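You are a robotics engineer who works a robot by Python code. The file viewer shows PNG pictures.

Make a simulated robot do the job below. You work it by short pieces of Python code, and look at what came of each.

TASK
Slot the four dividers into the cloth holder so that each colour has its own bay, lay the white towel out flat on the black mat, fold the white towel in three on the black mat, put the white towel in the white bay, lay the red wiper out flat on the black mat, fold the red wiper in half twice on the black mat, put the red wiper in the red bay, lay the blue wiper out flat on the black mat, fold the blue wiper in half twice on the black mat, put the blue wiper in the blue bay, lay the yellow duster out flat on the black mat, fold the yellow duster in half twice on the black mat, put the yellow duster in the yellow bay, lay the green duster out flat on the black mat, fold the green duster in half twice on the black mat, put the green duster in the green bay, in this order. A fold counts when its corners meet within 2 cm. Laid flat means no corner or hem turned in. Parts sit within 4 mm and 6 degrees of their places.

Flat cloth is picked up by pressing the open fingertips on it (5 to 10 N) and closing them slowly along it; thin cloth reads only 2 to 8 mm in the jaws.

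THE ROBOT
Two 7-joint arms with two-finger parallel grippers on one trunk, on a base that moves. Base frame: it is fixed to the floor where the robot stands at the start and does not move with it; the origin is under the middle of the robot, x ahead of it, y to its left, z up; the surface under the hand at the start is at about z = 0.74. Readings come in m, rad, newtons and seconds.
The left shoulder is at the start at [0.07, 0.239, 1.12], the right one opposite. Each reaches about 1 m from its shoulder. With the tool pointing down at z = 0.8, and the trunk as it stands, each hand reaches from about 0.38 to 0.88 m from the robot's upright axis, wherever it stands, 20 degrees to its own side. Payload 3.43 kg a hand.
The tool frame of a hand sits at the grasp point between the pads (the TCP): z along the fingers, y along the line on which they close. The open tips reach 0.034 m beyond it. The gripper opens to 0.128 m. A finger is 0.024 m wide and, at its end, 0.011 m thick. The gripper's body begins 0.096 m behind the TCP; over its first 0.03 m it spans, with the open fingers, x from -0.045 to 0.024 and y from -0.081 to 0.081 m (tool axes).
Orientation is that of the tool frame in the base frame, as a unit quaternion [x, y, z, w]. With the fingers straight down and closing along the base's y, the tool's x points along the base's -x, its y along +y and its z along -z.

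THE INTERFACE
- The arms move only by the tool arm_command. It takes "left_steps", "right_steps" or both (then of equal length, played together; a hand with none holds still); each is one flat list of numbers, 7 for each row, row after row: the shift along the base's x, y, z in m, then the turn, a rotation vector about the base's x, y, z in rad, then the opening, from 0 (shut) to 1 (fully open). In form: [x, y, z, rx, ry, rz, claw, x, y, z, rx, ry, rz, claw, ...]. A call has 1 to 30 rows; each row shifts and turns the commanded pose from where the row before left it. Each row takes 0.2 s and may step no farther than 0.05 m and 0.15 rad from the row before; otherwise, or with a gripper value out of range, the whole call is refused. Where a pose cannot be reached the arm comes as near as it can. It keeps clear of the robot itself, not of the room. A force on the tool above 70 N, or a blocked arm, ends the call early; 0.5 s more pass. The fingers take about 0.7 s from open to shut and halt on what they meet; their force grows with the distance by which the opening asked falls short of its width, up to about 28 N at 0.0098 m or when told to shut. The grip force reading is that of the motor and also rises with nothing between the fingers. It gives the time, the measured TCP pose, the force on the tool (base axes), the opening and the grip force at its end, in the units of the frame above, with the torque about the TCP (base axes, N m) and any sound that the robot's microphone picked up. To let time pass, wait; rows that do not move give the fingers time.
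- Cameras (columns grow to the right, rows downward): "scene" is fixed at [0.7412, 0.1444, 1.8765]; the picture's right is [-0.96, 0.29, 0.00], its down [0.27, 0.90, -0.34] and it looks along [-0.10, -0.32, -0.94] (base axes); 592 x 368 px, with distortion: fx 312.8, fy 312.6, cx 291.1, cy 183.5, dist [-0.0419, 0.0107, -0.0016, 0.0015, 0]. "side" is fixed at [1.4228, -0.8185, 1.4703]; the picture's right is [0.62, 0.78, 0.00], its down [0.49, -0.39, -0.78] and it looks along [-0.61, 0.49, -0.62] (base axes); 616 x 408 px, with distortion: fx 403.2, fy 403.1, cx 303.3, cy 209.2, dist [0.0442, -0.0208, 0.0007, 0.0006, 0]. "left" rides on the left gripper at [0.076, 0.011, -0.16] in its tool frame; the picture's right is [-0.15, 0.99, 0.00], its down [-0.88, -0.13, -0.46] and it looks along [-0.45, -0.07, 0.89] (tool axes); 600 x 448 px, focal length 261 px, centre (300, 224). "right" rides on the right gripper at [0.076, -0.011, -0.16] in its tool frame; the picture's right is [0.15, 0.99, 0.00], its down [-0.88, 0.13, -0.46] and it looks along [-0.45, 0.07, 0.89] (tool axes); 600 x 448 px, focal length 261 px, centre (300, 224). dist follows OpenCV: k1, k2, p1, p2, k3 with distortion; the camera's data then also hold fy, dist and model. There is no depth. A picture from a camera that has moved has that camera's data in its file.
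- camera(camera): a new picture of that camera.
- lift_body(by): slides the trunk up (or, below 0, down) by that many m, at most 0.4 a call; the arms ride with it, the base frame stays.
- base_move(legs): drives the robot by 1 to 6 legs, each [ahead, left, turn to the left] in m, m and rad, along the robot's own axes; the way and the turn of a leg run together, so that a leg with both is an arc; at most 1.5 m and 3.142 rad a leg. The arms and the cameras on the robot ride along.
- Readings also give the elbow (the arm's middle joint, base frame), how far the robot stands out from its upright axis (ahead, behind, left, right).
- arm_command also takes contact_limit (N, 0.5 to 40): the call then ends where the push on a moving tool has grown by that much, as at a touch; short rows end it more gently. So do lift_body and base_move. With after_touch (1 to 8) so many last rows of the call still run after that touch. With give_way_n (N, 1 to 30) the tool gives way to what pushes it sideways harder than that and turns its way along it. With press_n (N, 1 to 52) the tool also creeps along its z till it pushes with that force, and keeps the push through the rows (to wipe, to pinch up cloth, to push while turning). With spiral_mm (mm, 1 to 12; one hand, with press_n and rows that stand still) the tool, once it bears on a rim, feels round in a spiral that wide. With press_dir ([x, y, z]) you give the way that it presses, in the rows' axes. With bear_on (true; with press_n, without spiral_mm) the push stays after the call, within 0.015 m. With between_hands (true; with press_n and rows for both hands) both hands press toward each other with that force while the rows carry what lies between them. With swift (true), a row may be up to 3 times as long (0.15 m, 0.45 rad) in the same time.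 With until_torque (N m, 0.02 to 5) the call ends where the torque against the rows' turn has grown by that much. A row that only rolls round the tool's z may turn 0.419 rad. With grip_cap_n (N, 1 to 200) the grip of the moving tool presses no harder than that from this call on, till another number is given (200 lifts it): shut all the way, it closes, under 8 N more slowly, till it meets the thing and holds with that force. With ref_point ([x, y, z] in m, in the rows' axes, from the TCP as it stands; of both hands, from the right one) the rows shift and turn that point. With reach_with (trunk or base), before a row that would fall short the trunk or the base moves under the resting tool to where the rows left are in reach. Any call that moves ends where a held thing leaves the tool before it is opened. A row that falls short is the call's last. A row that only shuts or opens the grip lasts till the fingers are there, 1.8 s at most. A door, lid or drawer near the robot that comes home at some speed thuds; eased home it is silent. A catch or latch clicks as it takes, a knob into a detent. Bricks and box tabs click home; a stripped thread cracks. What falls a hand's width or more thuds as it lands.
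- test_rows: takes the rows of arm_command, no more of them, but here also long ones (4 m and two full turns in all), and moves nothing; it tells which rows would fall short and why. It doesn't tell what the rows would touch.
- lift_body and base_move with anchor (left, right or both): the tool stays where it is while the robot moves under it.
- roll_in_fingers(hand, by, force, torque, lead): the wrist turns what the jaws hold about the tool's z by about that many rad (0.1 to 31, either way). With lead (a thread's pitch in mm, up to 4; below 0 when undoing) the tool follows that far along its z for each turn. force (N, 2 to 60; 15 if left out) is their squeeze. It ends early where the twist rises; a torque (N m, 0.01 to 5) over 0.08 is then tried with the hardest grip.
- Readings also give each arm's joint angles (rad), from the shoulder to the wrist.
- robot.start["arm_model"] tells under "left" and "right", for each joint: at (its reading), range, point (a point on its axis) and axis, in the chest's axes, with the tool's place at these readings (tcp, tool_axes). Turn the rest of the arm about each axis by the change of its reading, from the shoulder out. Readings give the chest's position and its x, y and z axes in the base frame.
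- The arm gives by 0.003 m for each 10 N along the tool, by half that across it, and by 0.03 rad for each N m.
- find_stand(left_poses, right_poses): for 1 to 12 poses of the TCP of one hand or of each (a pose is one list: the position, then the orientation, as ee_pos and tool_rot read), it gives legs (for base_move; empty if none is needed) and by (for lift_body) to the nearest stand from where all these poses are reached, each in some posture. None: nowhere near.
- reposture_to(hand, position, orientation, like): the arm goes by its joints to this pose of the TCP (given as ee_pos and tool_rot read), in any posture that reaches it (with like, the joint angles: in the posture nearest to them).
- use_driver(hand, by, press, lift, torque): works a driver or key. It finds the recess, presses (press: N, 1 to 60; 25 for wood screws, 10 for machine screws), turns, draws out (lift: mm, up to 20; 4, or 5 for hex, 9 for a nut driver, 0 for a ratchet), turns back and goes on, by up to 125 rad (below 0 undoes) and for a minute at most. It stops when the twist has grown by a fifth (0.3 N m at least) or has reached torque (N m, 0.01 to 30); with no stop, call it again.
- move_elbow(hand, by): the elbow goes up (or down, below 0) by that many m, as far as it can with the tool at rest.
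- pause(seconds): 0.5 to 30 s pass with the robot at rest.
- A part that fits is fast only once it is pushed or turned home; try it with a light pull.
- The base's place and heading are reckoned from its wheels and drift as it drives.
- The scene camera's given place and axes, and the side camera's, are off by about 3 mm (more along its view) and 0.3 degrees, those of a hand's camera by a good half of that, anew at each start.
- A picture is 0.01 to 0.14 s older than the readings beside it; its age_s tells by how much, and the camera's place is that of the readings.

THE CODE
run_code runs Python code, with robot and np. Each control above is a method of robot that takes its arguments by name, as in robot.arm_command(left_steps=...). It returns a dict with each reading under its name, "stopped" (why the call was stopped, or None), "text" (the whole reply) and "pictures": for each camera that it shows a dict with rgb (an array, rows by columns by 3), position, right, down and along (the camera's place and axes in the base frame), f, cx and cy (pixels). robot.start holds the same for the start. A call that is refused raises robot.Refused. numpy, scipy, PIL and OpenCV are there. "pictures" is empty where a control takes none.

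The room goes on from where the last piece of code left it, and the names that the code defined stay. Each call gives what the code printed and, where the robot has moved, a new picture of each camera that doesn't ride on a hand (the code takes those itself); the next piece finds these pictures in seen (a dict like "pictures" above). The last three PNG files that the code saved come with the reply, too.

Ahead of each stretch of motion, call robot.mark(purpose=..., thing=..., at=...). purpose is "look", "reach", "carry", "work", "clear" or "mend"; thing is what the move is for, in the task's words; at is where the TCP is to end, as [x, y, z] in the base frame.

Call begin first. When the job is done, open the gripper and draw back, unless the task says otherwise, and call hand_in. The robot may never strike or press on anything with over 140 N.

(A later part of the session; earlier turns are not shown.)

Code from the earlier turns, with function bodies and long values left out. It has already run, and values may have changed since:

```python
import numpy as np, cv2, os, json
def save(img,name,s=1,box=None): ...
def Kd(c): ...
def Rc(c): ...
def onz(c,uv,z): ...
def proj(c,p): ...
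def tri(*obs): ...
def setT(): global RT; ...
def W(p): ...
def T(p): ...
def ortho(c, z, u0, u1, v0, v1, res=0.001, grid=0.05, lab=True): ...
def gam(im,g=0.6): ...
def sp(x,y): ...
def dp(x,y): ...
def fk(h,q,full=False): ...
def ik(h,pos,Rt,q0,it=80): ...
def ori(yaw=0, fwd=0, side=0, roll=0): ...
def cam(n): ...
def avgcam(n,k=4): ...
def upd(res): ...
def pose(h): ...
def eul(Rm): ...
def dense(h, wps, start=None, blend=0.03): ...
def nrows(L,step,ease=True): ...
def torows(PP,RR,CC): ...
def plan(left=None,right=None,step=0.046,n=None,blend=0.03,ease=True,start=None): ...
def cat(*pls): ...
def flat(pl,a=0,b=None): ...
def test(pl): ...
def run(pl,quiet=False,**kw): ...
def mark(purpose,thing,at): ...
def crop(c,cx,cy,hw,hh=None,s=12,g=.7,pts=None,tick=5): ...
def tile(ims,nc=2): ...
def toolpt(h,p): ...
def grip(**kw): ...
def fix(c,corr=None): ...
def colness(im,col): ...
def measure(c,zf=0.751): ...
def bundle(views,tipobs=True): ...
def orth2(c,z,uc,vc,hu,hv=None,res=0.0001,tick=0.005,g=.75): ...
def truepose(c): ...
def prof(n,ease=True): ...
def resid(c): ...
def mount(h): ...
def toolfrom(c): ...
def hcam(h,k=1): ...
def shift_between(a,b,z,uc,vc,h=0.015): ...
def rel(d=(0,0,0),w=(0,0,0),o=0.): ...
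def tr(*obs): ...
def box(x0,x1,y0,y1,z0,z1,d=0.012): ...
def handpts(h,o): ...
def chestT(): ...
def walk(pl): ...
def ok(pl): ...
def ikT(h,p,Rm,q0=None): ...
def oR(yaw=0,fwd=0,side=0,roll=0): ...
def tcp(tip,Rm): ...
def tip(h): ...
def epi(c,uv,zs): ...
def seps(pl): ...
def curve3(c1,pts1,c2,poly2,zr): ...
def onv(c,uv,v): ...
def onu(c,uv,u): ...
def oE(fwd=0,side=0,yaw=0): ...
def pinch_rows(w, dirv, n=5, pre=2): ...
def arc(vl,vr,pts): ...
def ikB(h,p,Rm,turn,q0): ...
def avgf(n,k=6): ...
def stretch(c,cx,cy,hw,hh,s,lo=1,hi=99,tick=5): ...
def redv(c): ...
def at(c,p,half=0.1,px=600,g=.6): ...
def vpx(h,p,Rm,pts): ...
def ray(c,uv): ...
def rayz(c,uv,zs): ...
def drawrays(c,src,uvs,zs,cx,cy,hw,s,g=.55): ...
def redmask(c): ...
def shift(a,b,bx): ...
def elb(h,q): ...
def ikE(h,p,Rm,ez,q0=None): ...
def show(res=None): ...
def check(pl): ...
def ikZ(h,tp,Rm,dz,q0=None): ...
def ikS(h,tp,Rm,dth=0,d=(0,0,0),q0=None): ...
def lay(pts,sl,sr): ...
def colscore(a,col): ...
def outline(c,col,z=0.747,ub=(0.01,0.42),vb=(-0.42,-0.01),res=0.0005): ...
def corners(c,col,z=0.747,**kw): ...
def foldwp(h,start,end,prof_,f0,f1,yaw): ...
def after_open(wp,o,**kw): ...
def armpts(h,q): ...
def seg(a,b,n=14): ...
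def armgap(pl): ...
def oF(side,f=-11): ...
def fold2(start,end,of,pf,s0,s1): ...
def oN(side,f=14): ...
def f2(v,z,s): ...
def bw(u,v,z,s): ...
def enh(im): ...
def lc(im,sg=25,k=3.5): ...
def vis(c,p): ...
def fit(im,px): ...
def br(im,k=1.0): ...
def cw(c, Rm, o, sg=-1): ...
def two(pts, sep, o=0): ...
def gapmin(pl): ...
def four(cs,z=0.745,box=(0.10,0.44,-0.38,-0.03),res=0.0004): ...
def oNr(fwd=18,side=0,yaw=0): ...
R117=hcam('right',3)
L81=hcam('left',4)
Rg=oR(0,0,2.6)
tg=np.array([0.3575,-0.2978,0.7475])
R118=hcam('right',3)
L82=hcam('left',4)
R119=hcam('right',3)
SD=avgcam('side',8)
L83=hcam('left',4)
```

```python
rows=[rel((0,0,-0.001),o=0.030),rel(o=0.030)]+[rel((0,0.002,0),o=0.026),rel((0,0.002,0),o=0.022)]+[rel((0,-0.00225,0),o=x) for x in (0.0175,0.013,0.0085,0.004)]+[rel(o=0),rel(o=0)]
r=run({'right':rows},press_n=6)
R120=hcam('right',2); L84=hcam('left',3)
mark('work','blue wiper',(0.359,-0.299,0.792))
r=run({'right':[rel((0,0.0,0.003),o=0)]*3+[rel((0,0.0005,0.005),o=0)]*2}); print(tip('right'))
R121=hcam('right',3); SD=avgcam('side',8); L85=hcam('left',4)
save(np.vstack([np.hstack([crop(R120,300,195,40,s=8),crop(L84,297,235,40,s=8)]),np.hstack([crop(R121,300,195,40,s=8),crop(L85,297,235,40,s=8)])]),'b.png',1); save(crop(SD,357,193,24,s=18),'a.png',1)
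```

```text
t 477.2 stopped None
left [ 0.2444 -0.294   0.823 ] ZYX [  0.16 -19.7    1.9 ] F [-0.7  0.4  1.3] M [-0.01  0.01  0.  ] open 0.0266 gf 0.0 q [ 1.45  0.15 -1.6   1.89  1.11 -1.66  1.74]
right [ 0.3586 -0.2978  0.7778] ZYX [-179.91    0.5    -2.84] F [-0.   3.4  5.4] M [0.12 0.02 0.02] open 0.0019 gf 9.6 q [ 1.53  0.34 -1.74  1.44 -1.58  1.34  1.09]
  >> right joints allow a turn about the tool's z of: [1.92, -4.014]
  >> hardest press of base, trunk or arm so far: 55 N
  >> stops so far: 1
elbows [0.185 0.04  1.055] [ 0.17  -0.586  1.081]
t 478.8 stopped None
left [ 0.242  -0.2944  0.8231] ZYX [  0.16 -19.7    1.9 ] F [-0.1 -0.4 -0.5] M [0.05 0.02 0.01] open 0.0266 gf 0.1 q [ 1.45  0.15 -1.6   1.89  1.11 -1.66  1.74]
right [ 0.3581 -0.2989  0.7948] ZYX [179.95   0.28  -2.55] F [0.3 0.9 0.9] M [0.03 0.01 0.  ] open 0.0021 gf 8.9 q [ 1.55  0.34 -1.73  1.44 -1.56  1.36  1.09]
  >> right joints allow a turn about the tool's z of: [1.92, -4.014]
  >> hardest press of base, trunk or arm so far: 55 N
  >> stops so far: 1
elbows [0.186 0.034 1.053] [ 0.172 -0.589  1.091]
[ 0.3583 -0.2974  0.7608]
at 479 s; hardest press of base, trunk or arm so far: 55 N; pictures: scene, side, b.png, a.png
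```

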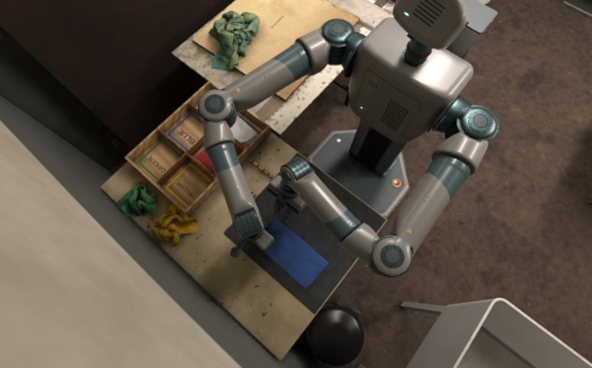

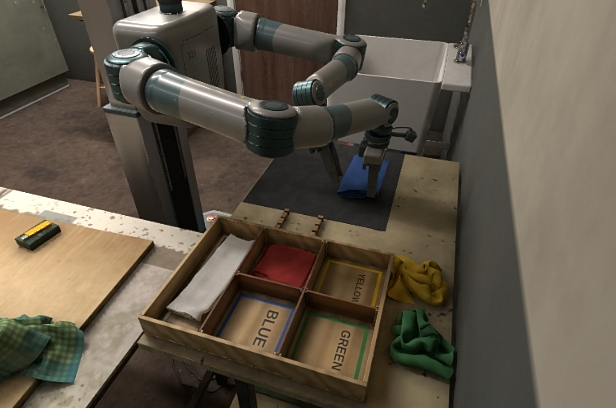

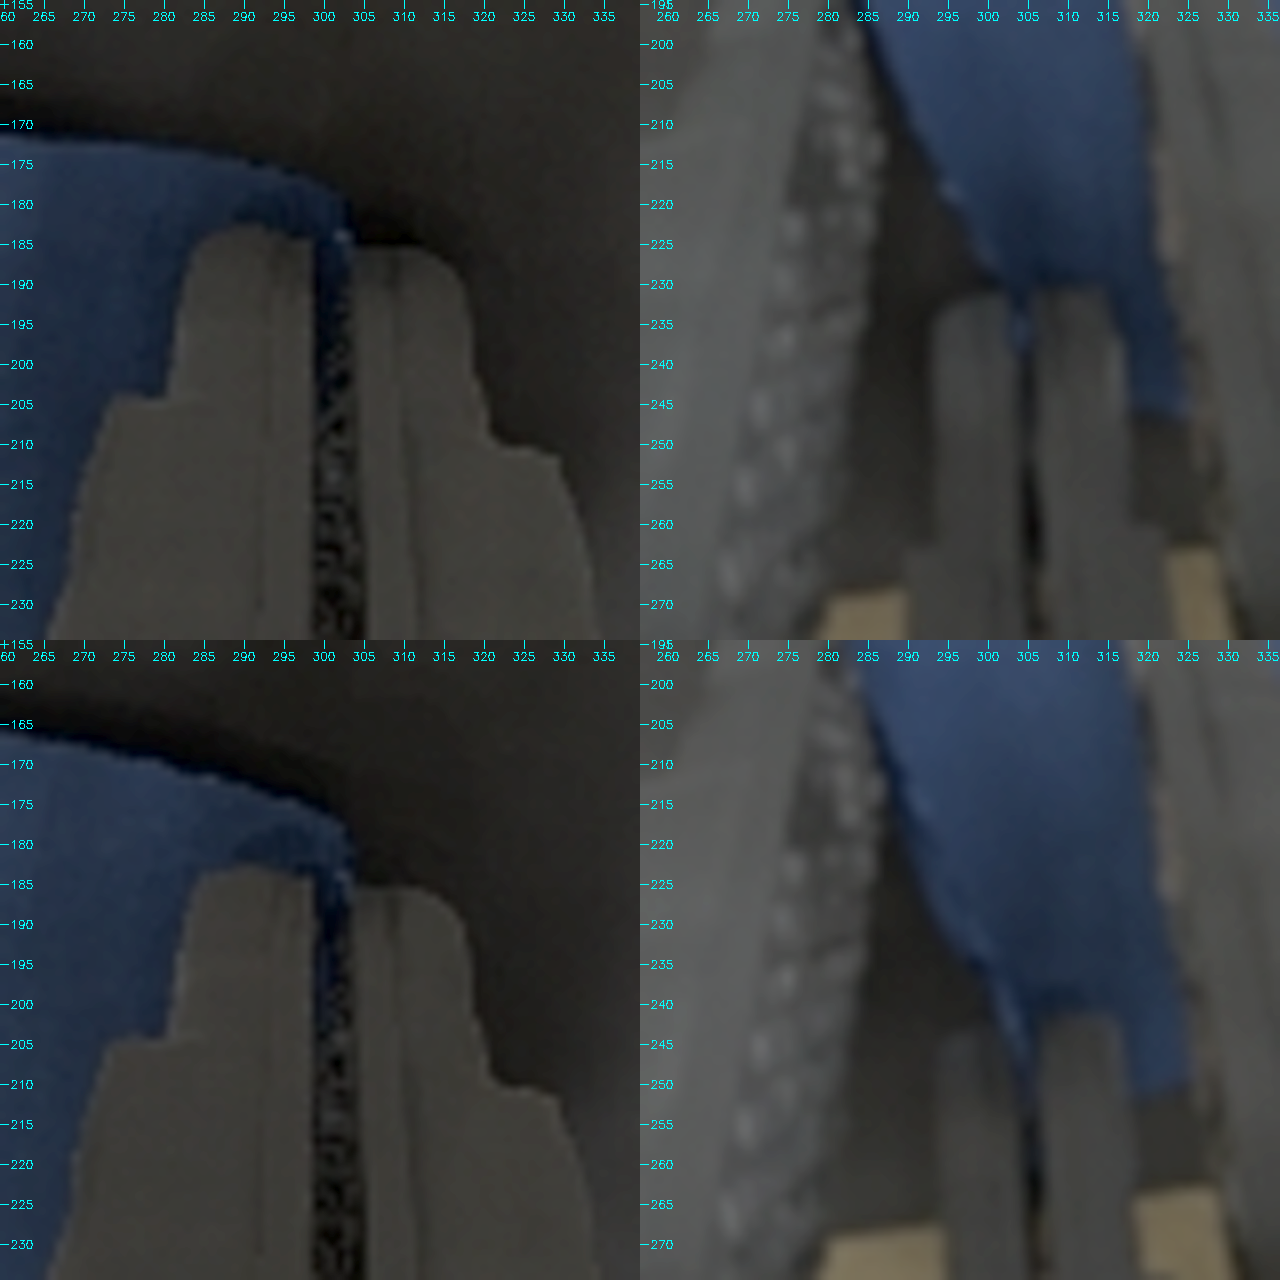

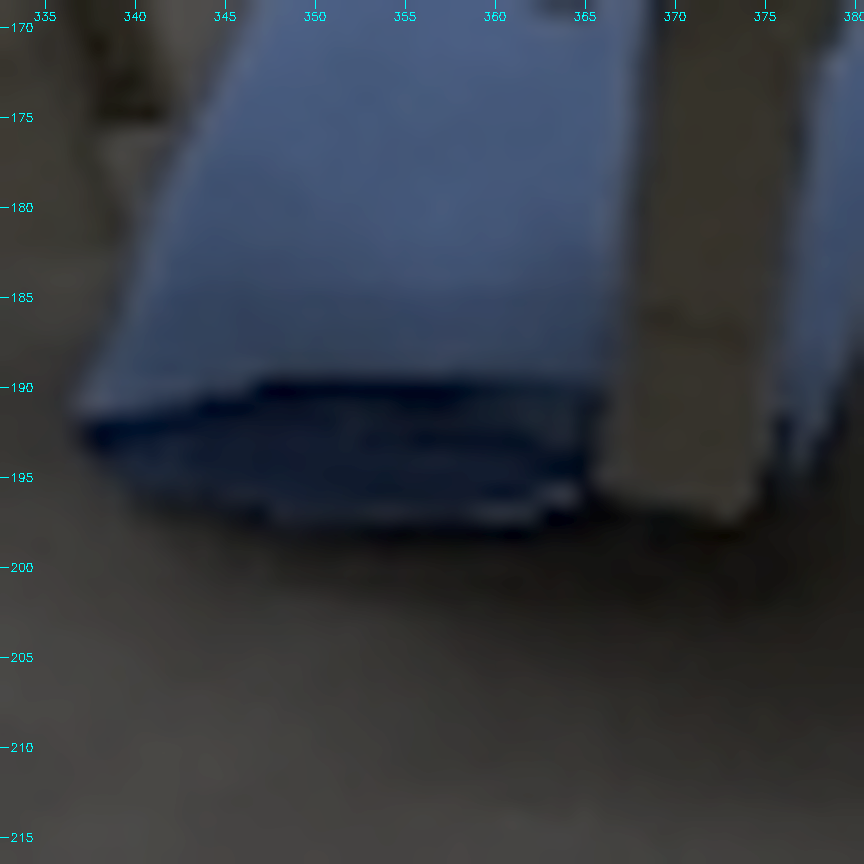

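```python
show()
```

```text
t 478.8 stopped None
left [ 0.242  -0.2944  0.8231] ZYX [  0.16 -19.7    1.9 ] F [-0.1 -0.4 -0.5] M [0.05 0.02 0.01] open 0.0266 gf 0.1 q [ 1.45  0.15 -1.6   1.89  1.11 -1.66  1.74]
right [ 0.3581 -0.2989  0.7948] ZYX [179.95   0.28  -2.55] F [0.3 0.9 0.9] M [0.03 0.01 0.  ] open 0.0021 gf 8.9 q [ 1.55  0.34 -1.73  1.44 -1.56  1.36  1.09]
  >> right joints allow a turn about the tool's z of: [1.92, -4.014]
  >> hardest press of base, trunk or arm so far: 55 N
  >> stops so far: 1
elbows [0.186 0.034 1.053] [ 0.172 -0.589  1.091]
at 479 s; hardest press of base, trunk or arm so far: 55 N; pictures: none, as the robot has not moved
```

```python
S=avgcam('scene',4); SD=avgcam('side',4); L=hcam('left',3); R=hcam('right',2)
save(four([S,SD,L,R],z=0.755,box=(0.20,0.44,-0.36,-0.03),res=0.0005),'a.png')
save(gam(L['rgb'],.7),'b.png',2)
save(at(SD,(0.3,-0.28,0.76),0.12,900),'c.png')
```

```text
at 479 s; hardest press of base, trunk or arm so far: 55 N; pictures: a.png, b.png, c.png
```

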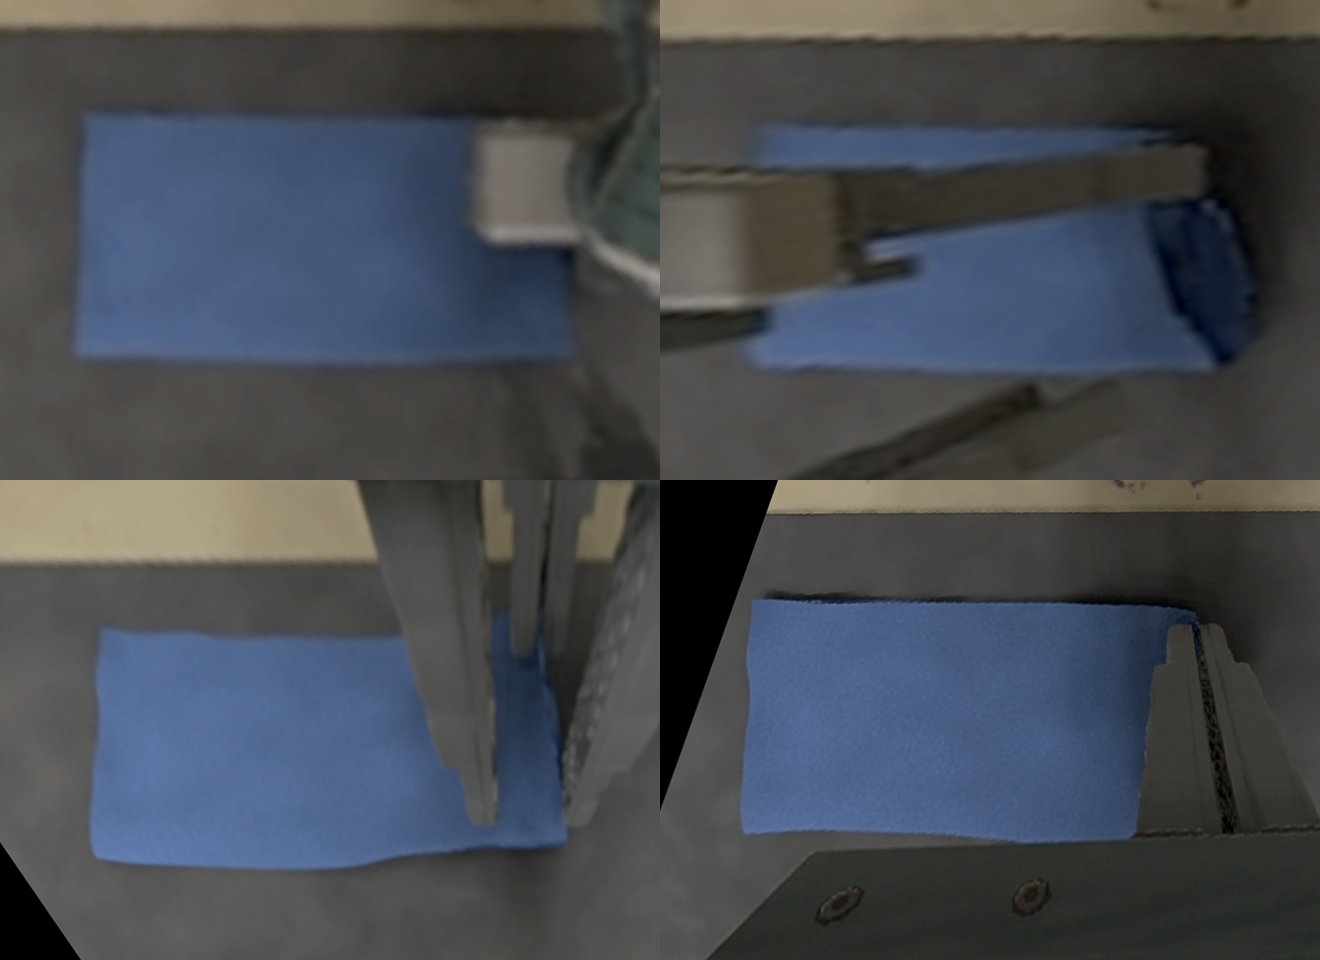

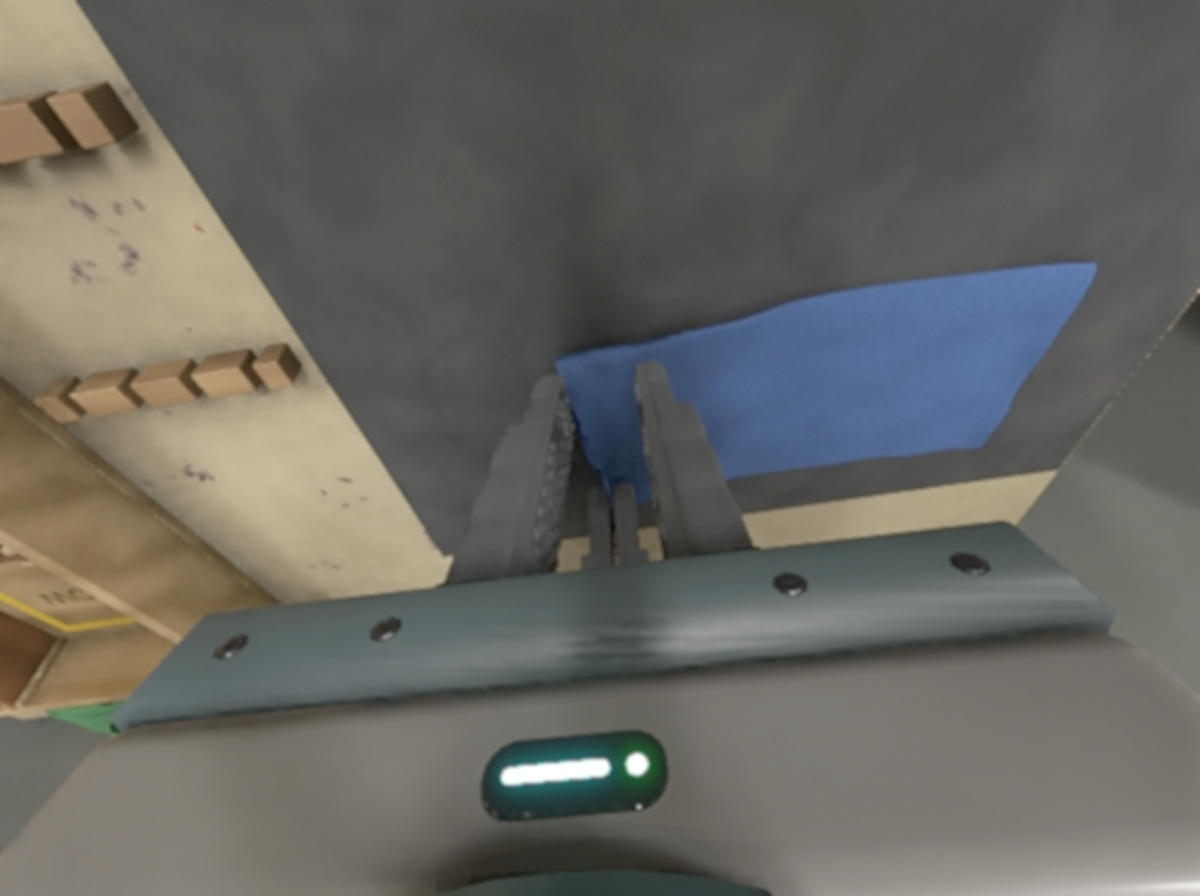

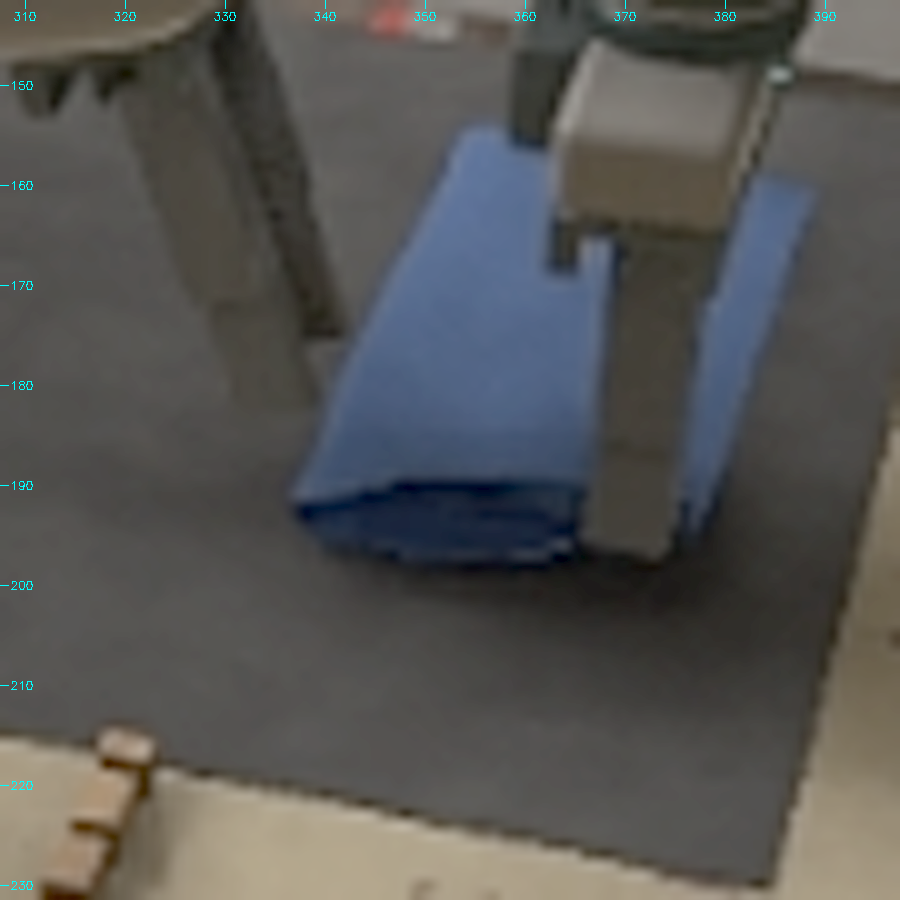

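```python
print(tr((L,(278.3,179.8)),(SD,(336.5,192.3))))
for z in (0.746,0.75,0.755): print(z, T(onz(fix(L),(548,131.5),z)).round(4), T(onz(fix(L),(492,223.5),z)).round(4))
print(corners(R,'blue',0.748))
save(crop(L,300,200,50,s=9),'a.png')
save(gam(R['rgb'],.7),'b.png',2)
print(tip('left'),tip('right'))
```

```text
(array([ 0.257 , -0.3124,  0.7565]), [1.13, 0.33])
0.746 [ 0.2579 -0.0677  0.746 ] [ 0.3785 -0.0683  0.746 ]
0.75 [ 0.2551 -0.0721  0.75  ] [ 0.3734 -0.0727  0.75  ]
0.755 [ 0.2516 -0.0776  0.755 ] [ 0.3669 -0.0782  0.755 ]
{'NL': array([ 0.2575, -0.064 ]), 'NR': array([ 0.2555, -0.2625]), 'FL': array([ 0.3785, -0.069 ]), 'FR': array([ 0.374, -0.268])}
[ 0.2534 -0.2933  0.7911] [ 0.3583 -0.2974  0.7608]
at 479 s; hardest press of base, trunk or arm so far: 55 N; pictures: a.png, b.png
```

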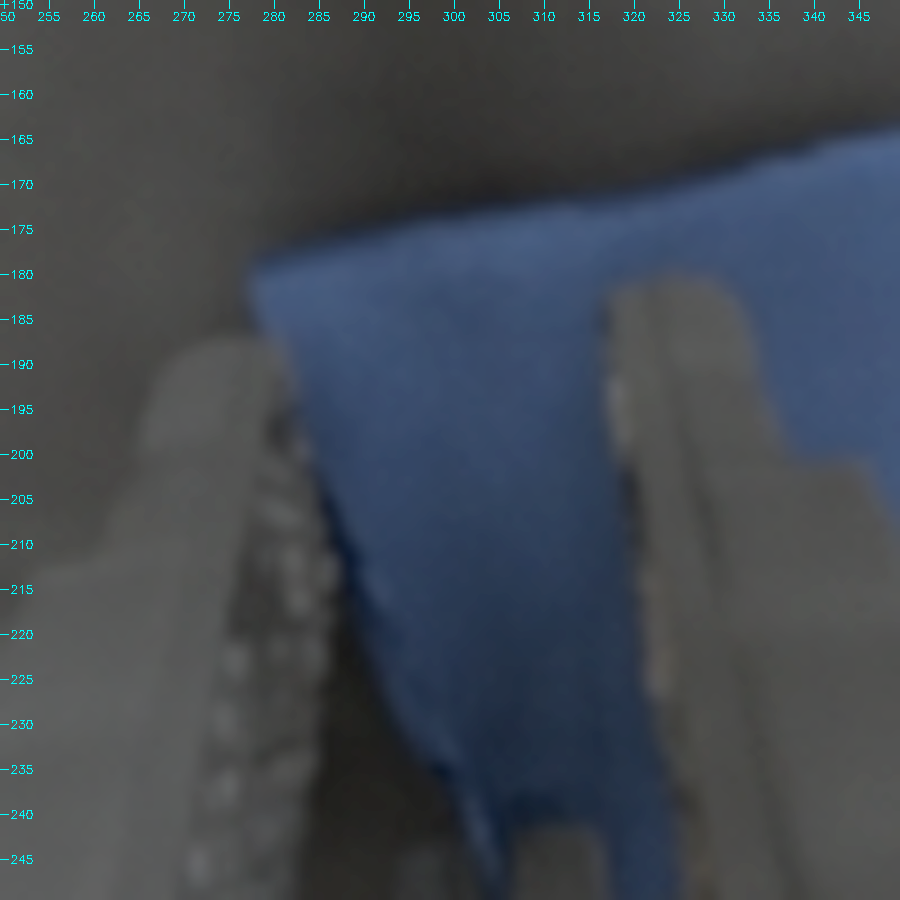

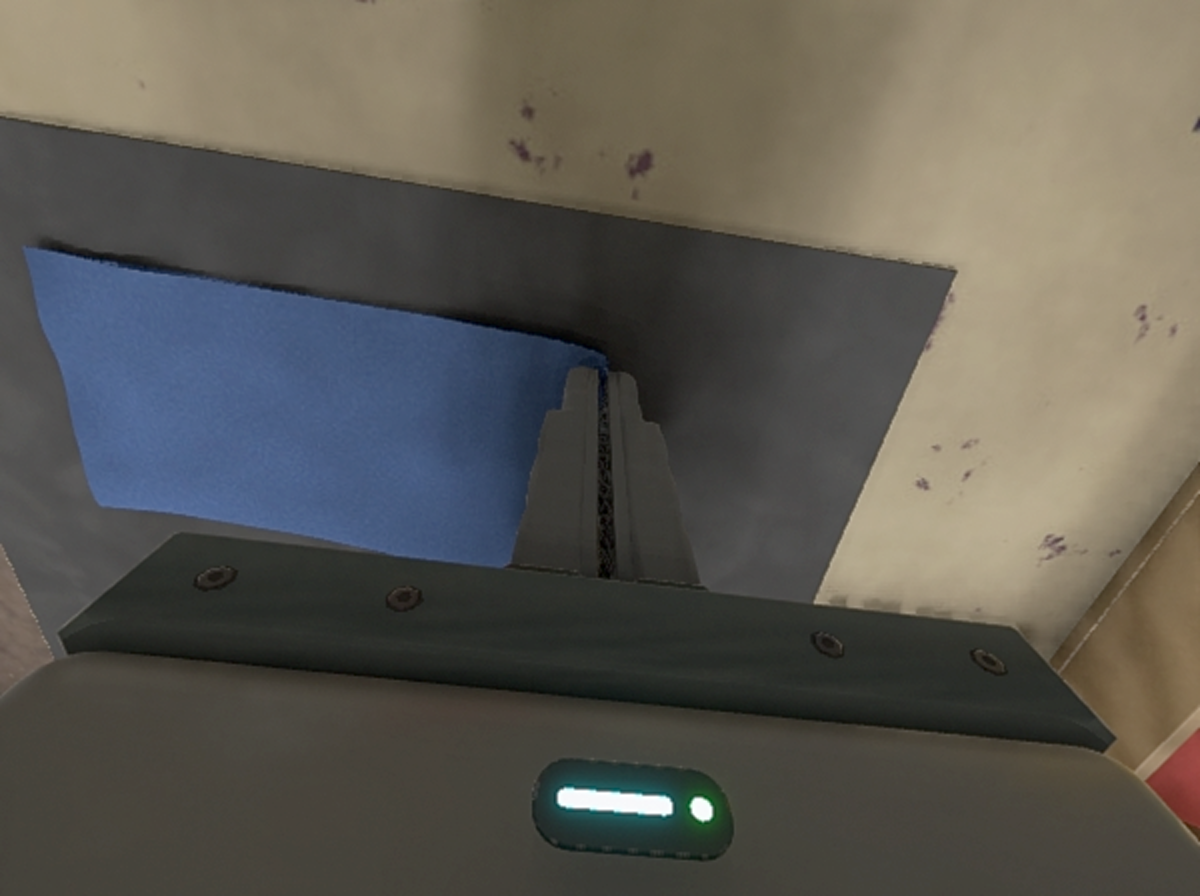

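```python
Rm=oNr(20,2)
tp=np.array([0.268,-0.3025,0.7535])
mark('reach','blue wiper',tcp(tp,Rm))
pl=plan(left=[(tcp(tp+[-0.003,0,0.018],Rm),Rm,0.027),(tcp(tp,Rm),Rm,0.027)],step=0.016,blend=0.01)
print(len(pl['left']),ok(pl), gapmin(cat(pl,{'right':[rel()]})) if False else '')
run(pl)
run({'left':[rel(o=0.027)]*3},press_n=6,press_dir=[0,0,-1])
print(tip('left'))
L=hcam('left',2); SD=avgcam('side',3)
save(crop(L,300,200,50,s=9),'a.png'); save(at(SD,(0.3,-0.28,0.76),0.10,900),'c.png')
```

```text
hands apart (0.046, 3) max u {'left': 0.28, 'right': 0.457} body z {'left': 0.863, 'right': 0.887} finger z {'left': 0.748, 'right': 0.76}
 | left elbow z>=1.03 margin (0.35, 6) q [ 1.4   0.12 -1.64  1.8   1.05 -1.6   1.7 ]
rows 3 | every row is in reach
3 True 
t 479.9 stopped None
left [ 0.2556 -0.3045  0.7871] ZYX [  0.08 -20.05   2.29] F [ 0.4 -0.1 -1.1] M [0.02 0.02 0.01] open 0.0266 gf 0.0 q [ 1.4   0.12 -1.64  1.81  1.04 -1.62  1.71]
right [ 0.3582 -0.3004  0.7938] ZYX [179.95   0.28  -2.55] F [-0.1 -0.   0.5] M [-0.01 -0.03 -0.02] open 0.0021 gf 8.8 q [ 1.55  0.35 -1.73  1.45 -1.56  1.36  1.09]
  >> left joints allow a turn about the tool's z of: [4.887, -1.571]
  >> hardest press of base, trunk or arm so far: 55 N
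  >> stops so far: 1
elbows [0.183 0.026 1.031] [ 0.168 -0.59   1.09 ]
t 480.9 stopped None
left [ 0.2567 -0.304   0.7799] ZYX [ -0.01 -20.02   2.2 ] F [0.5 0.2 0.8] M [ 0.01 -0.02  0.05] open 0.0266 gf 0.1 q [ 1.39  0.13 -1.64  1.81  1.03 -1.61  1.71]
right [ 0.3582 -0.3005  0.7938] ZYX [179.95   0.28  -2.55] F [ 0.9 -0.6 -0.3] M [-0.01  0.02 -0.03] open 0.0021 gf 9.0 q [ 1.55  0.35 -1.73  1.45 -1.56  1.36  1.09]
  >> left joints allow a turn about the tool's z of: [4.887, -1.571]
  >> hardest press of base, trunk or arm so far: 55 N
  >> stops so far: 1
elbows [0.18  0.021 1.024] [ 0.168 -0.59   1.09 ]
[ 0.2684 -0.3027  0.748 ]
at 481 s; hardest press of base, trunk or arm so far: 55 N; pictures: scene, side, a.png, c.png
```

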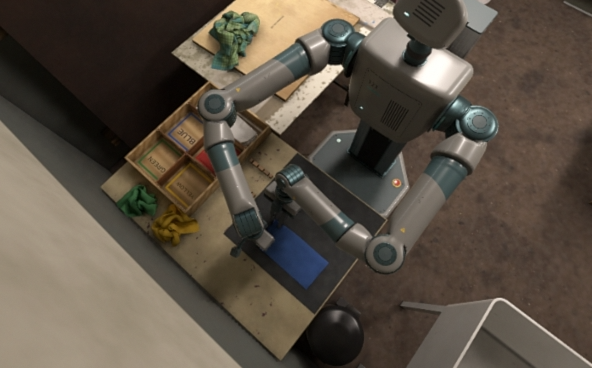

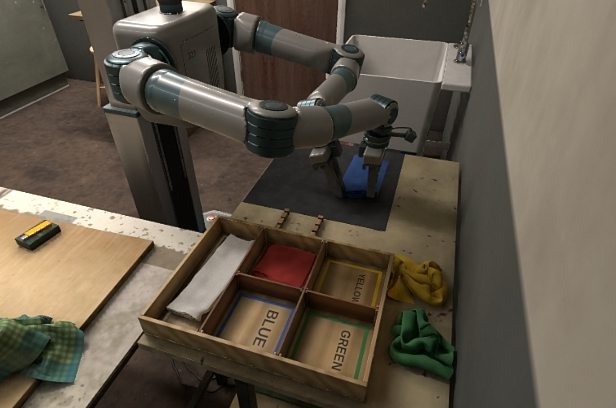

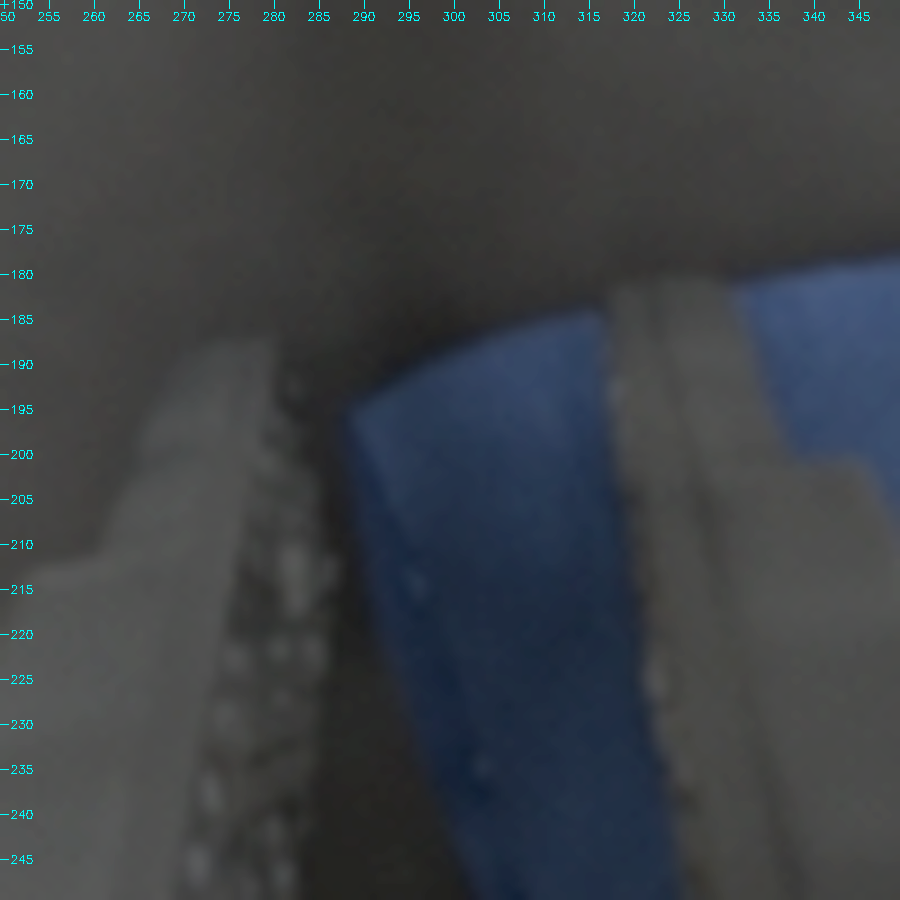

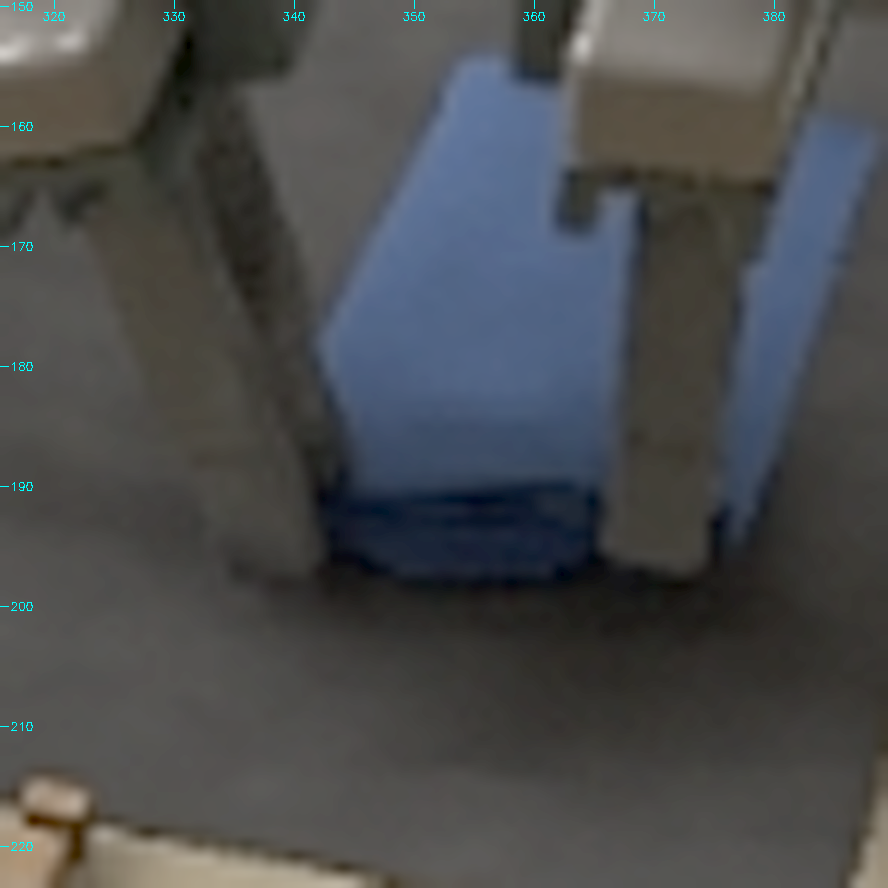

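```python
mark('work','blue wiper',pose('left')[0])
rows=[rel(o=0.027)]*2+[rel(o=x) for x in (0.022,0.017,0.012,0.008,0.004,0,0)]
run({'left':rows},press_n=6,press_dir=[0,0,-1])
print(tip('left'))
L=hcam('left',2); SD=avgcam('side',3)
save(crop(L,300,200,50,s=9),'a.png'); save(at(SD,(0.3,-0.28,0.76),0.10,900),'c.png')
```

```text
t 487.9 stopped None
left [ 0.2561 -0.3059  0.7794] ZYX [ -0.35 -19.95   2.03] F [-0.8 -3.3  7.1] M [-0.05 -0.04 -0.05] open 0.0077 gf 12.7 q [ 1.39  0.13 -1.64  1.81  1.03 -1.6   1.7 ]
right [ 0.3582 -0.3004  0.7939] ZYX [179.95   0.28  -2.55] F [0.4 0.4 0.3] M [ 0.01 -0.03  0.01] open 0.0021 gf 8.8 q [ 1.55  0.34 -1.73  1.44 -1.56  1.36  1.09]
  >> left joints allow a turn about the tool's z of: [4.887, -1.571]
  >> hardest press of base, trunk or arm so far: 55 N
  >> stops so far: 1
elbows [0.181 0.026 1.025] [ 0.172 -0.59   1.09 ]
[ 0.2677 -0.3048  0.7475]
at 488 s; hardest press of base, trunk or arm so far: 55 N; pictures: scene, side, a.png, c.png
```

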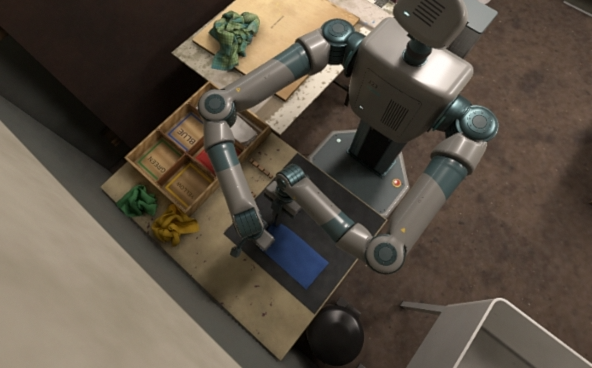

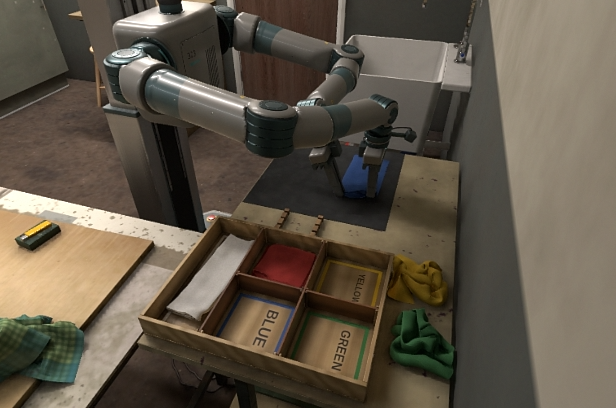

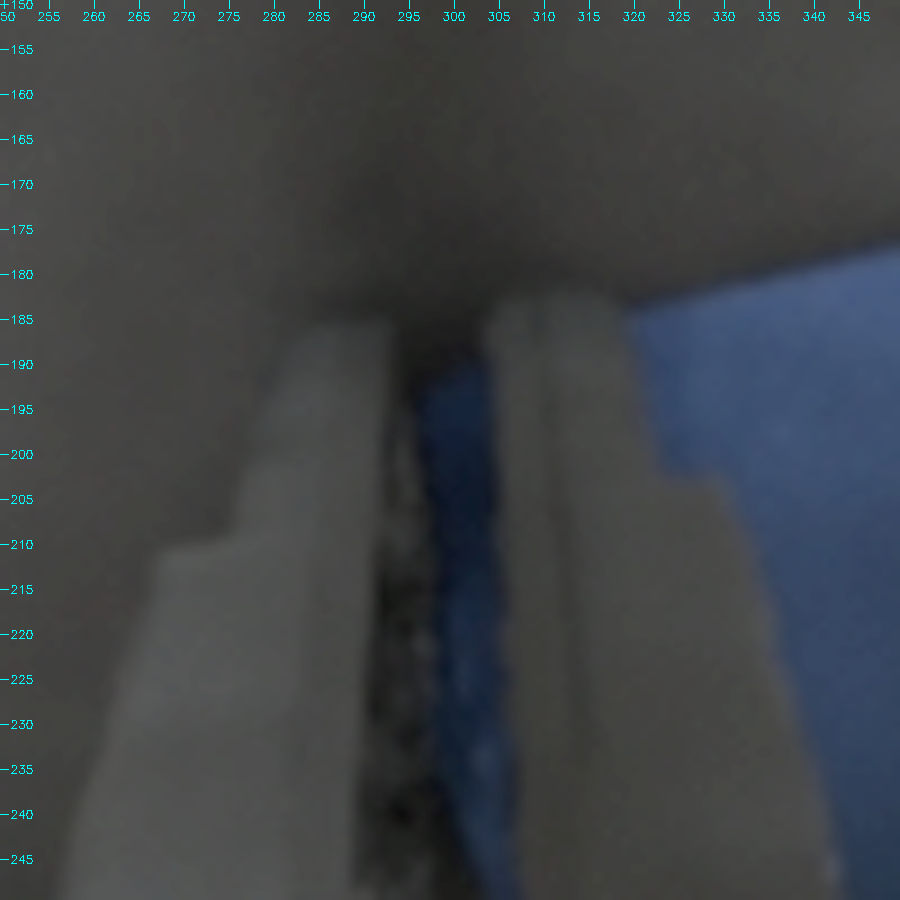

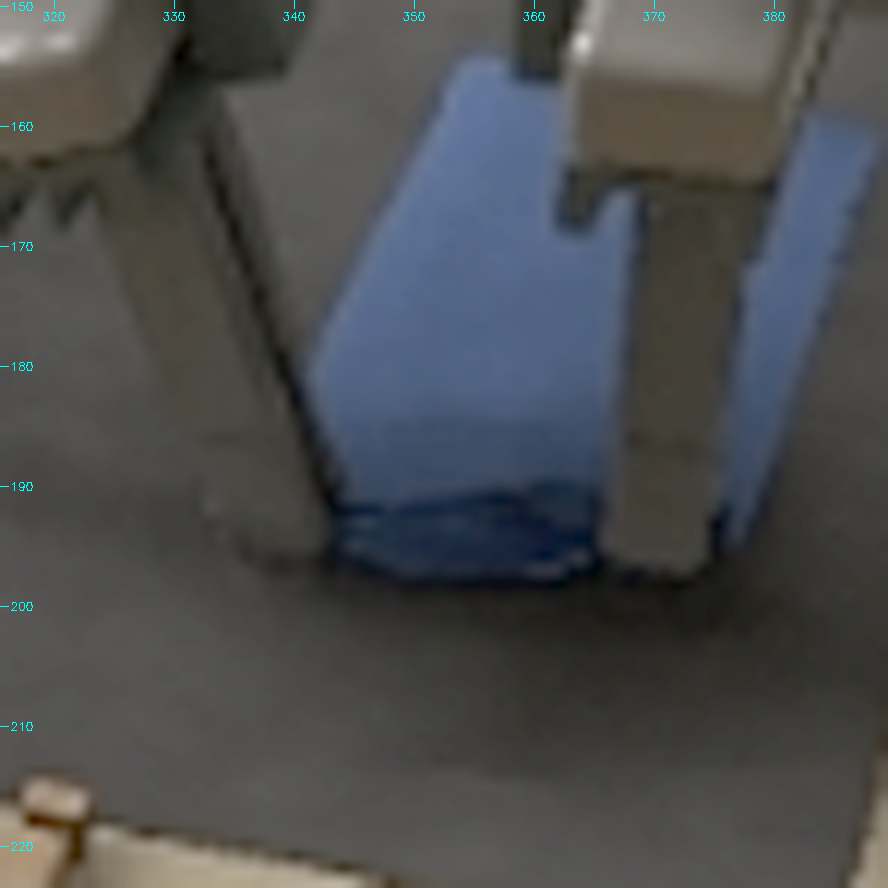

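```python
mark('work','blue wiper',pose('left')[0]+[0,0.005,0.015])
run({'left':[rel((0,0,0.003)),rel((0,0.001,0.004)),rel((0,0.002,0.005)),rel((0,0.002,0.004))]})
print(tip('left'),tip('right'))
L=hcam('left',2); SD=avgcam('side',3); R=hcam('right',1); S=avgcam('scene',3)
save(crop(L,300,200,50,s=9),'a.png'); save(at(SD,(0.3,-0.28,0.76),0.10,900),'c.png')
save(four([S,SD,L,R],z=0.747,box=(0.20,0.44,-0.36,-0.03),res=0.0005),'b.png')
```

```text
t 489.1 stopped None
left [ 0.257  -0.2978  0.7916] ZYX [ -0.33 -19.81   1.95] F [ 0.5  0.6 -0.2] M [-0.02 -0.01 -0.01] open 0.0017 gf 27.8 q [ 1.4   0.14 -1.62  1.83  1.05 -1.62  1.7 ]
right [ 0.3584 -0.3001  0.7939] ZYX [179.95   0.28  -2.55] F [ 0.1  0.5 -0.1] M [-0.    0.01  0.03] open 0.0021 gf 8.3 q [ 1.55  0.34 -1.73  1.44 -1.56  1.36  1.09]
  >> left joints allow a turn about the tool's z of: [4.887, -1.571]
  >> hardest press of base, trunk or arm so far: 55 N
  >> stops so far: 1
elbows [0.183 0.032 1.032] [ 0.172 -0.59   1.09 ]
[ 0.2686 -0.2967  0.7596] [ 0.3586 -0.2985  0.7599]
at 489 s; hardest press of base, trunk or arm so far: 55 N; pictures: scene, side, a.png, c.png, b.png
```

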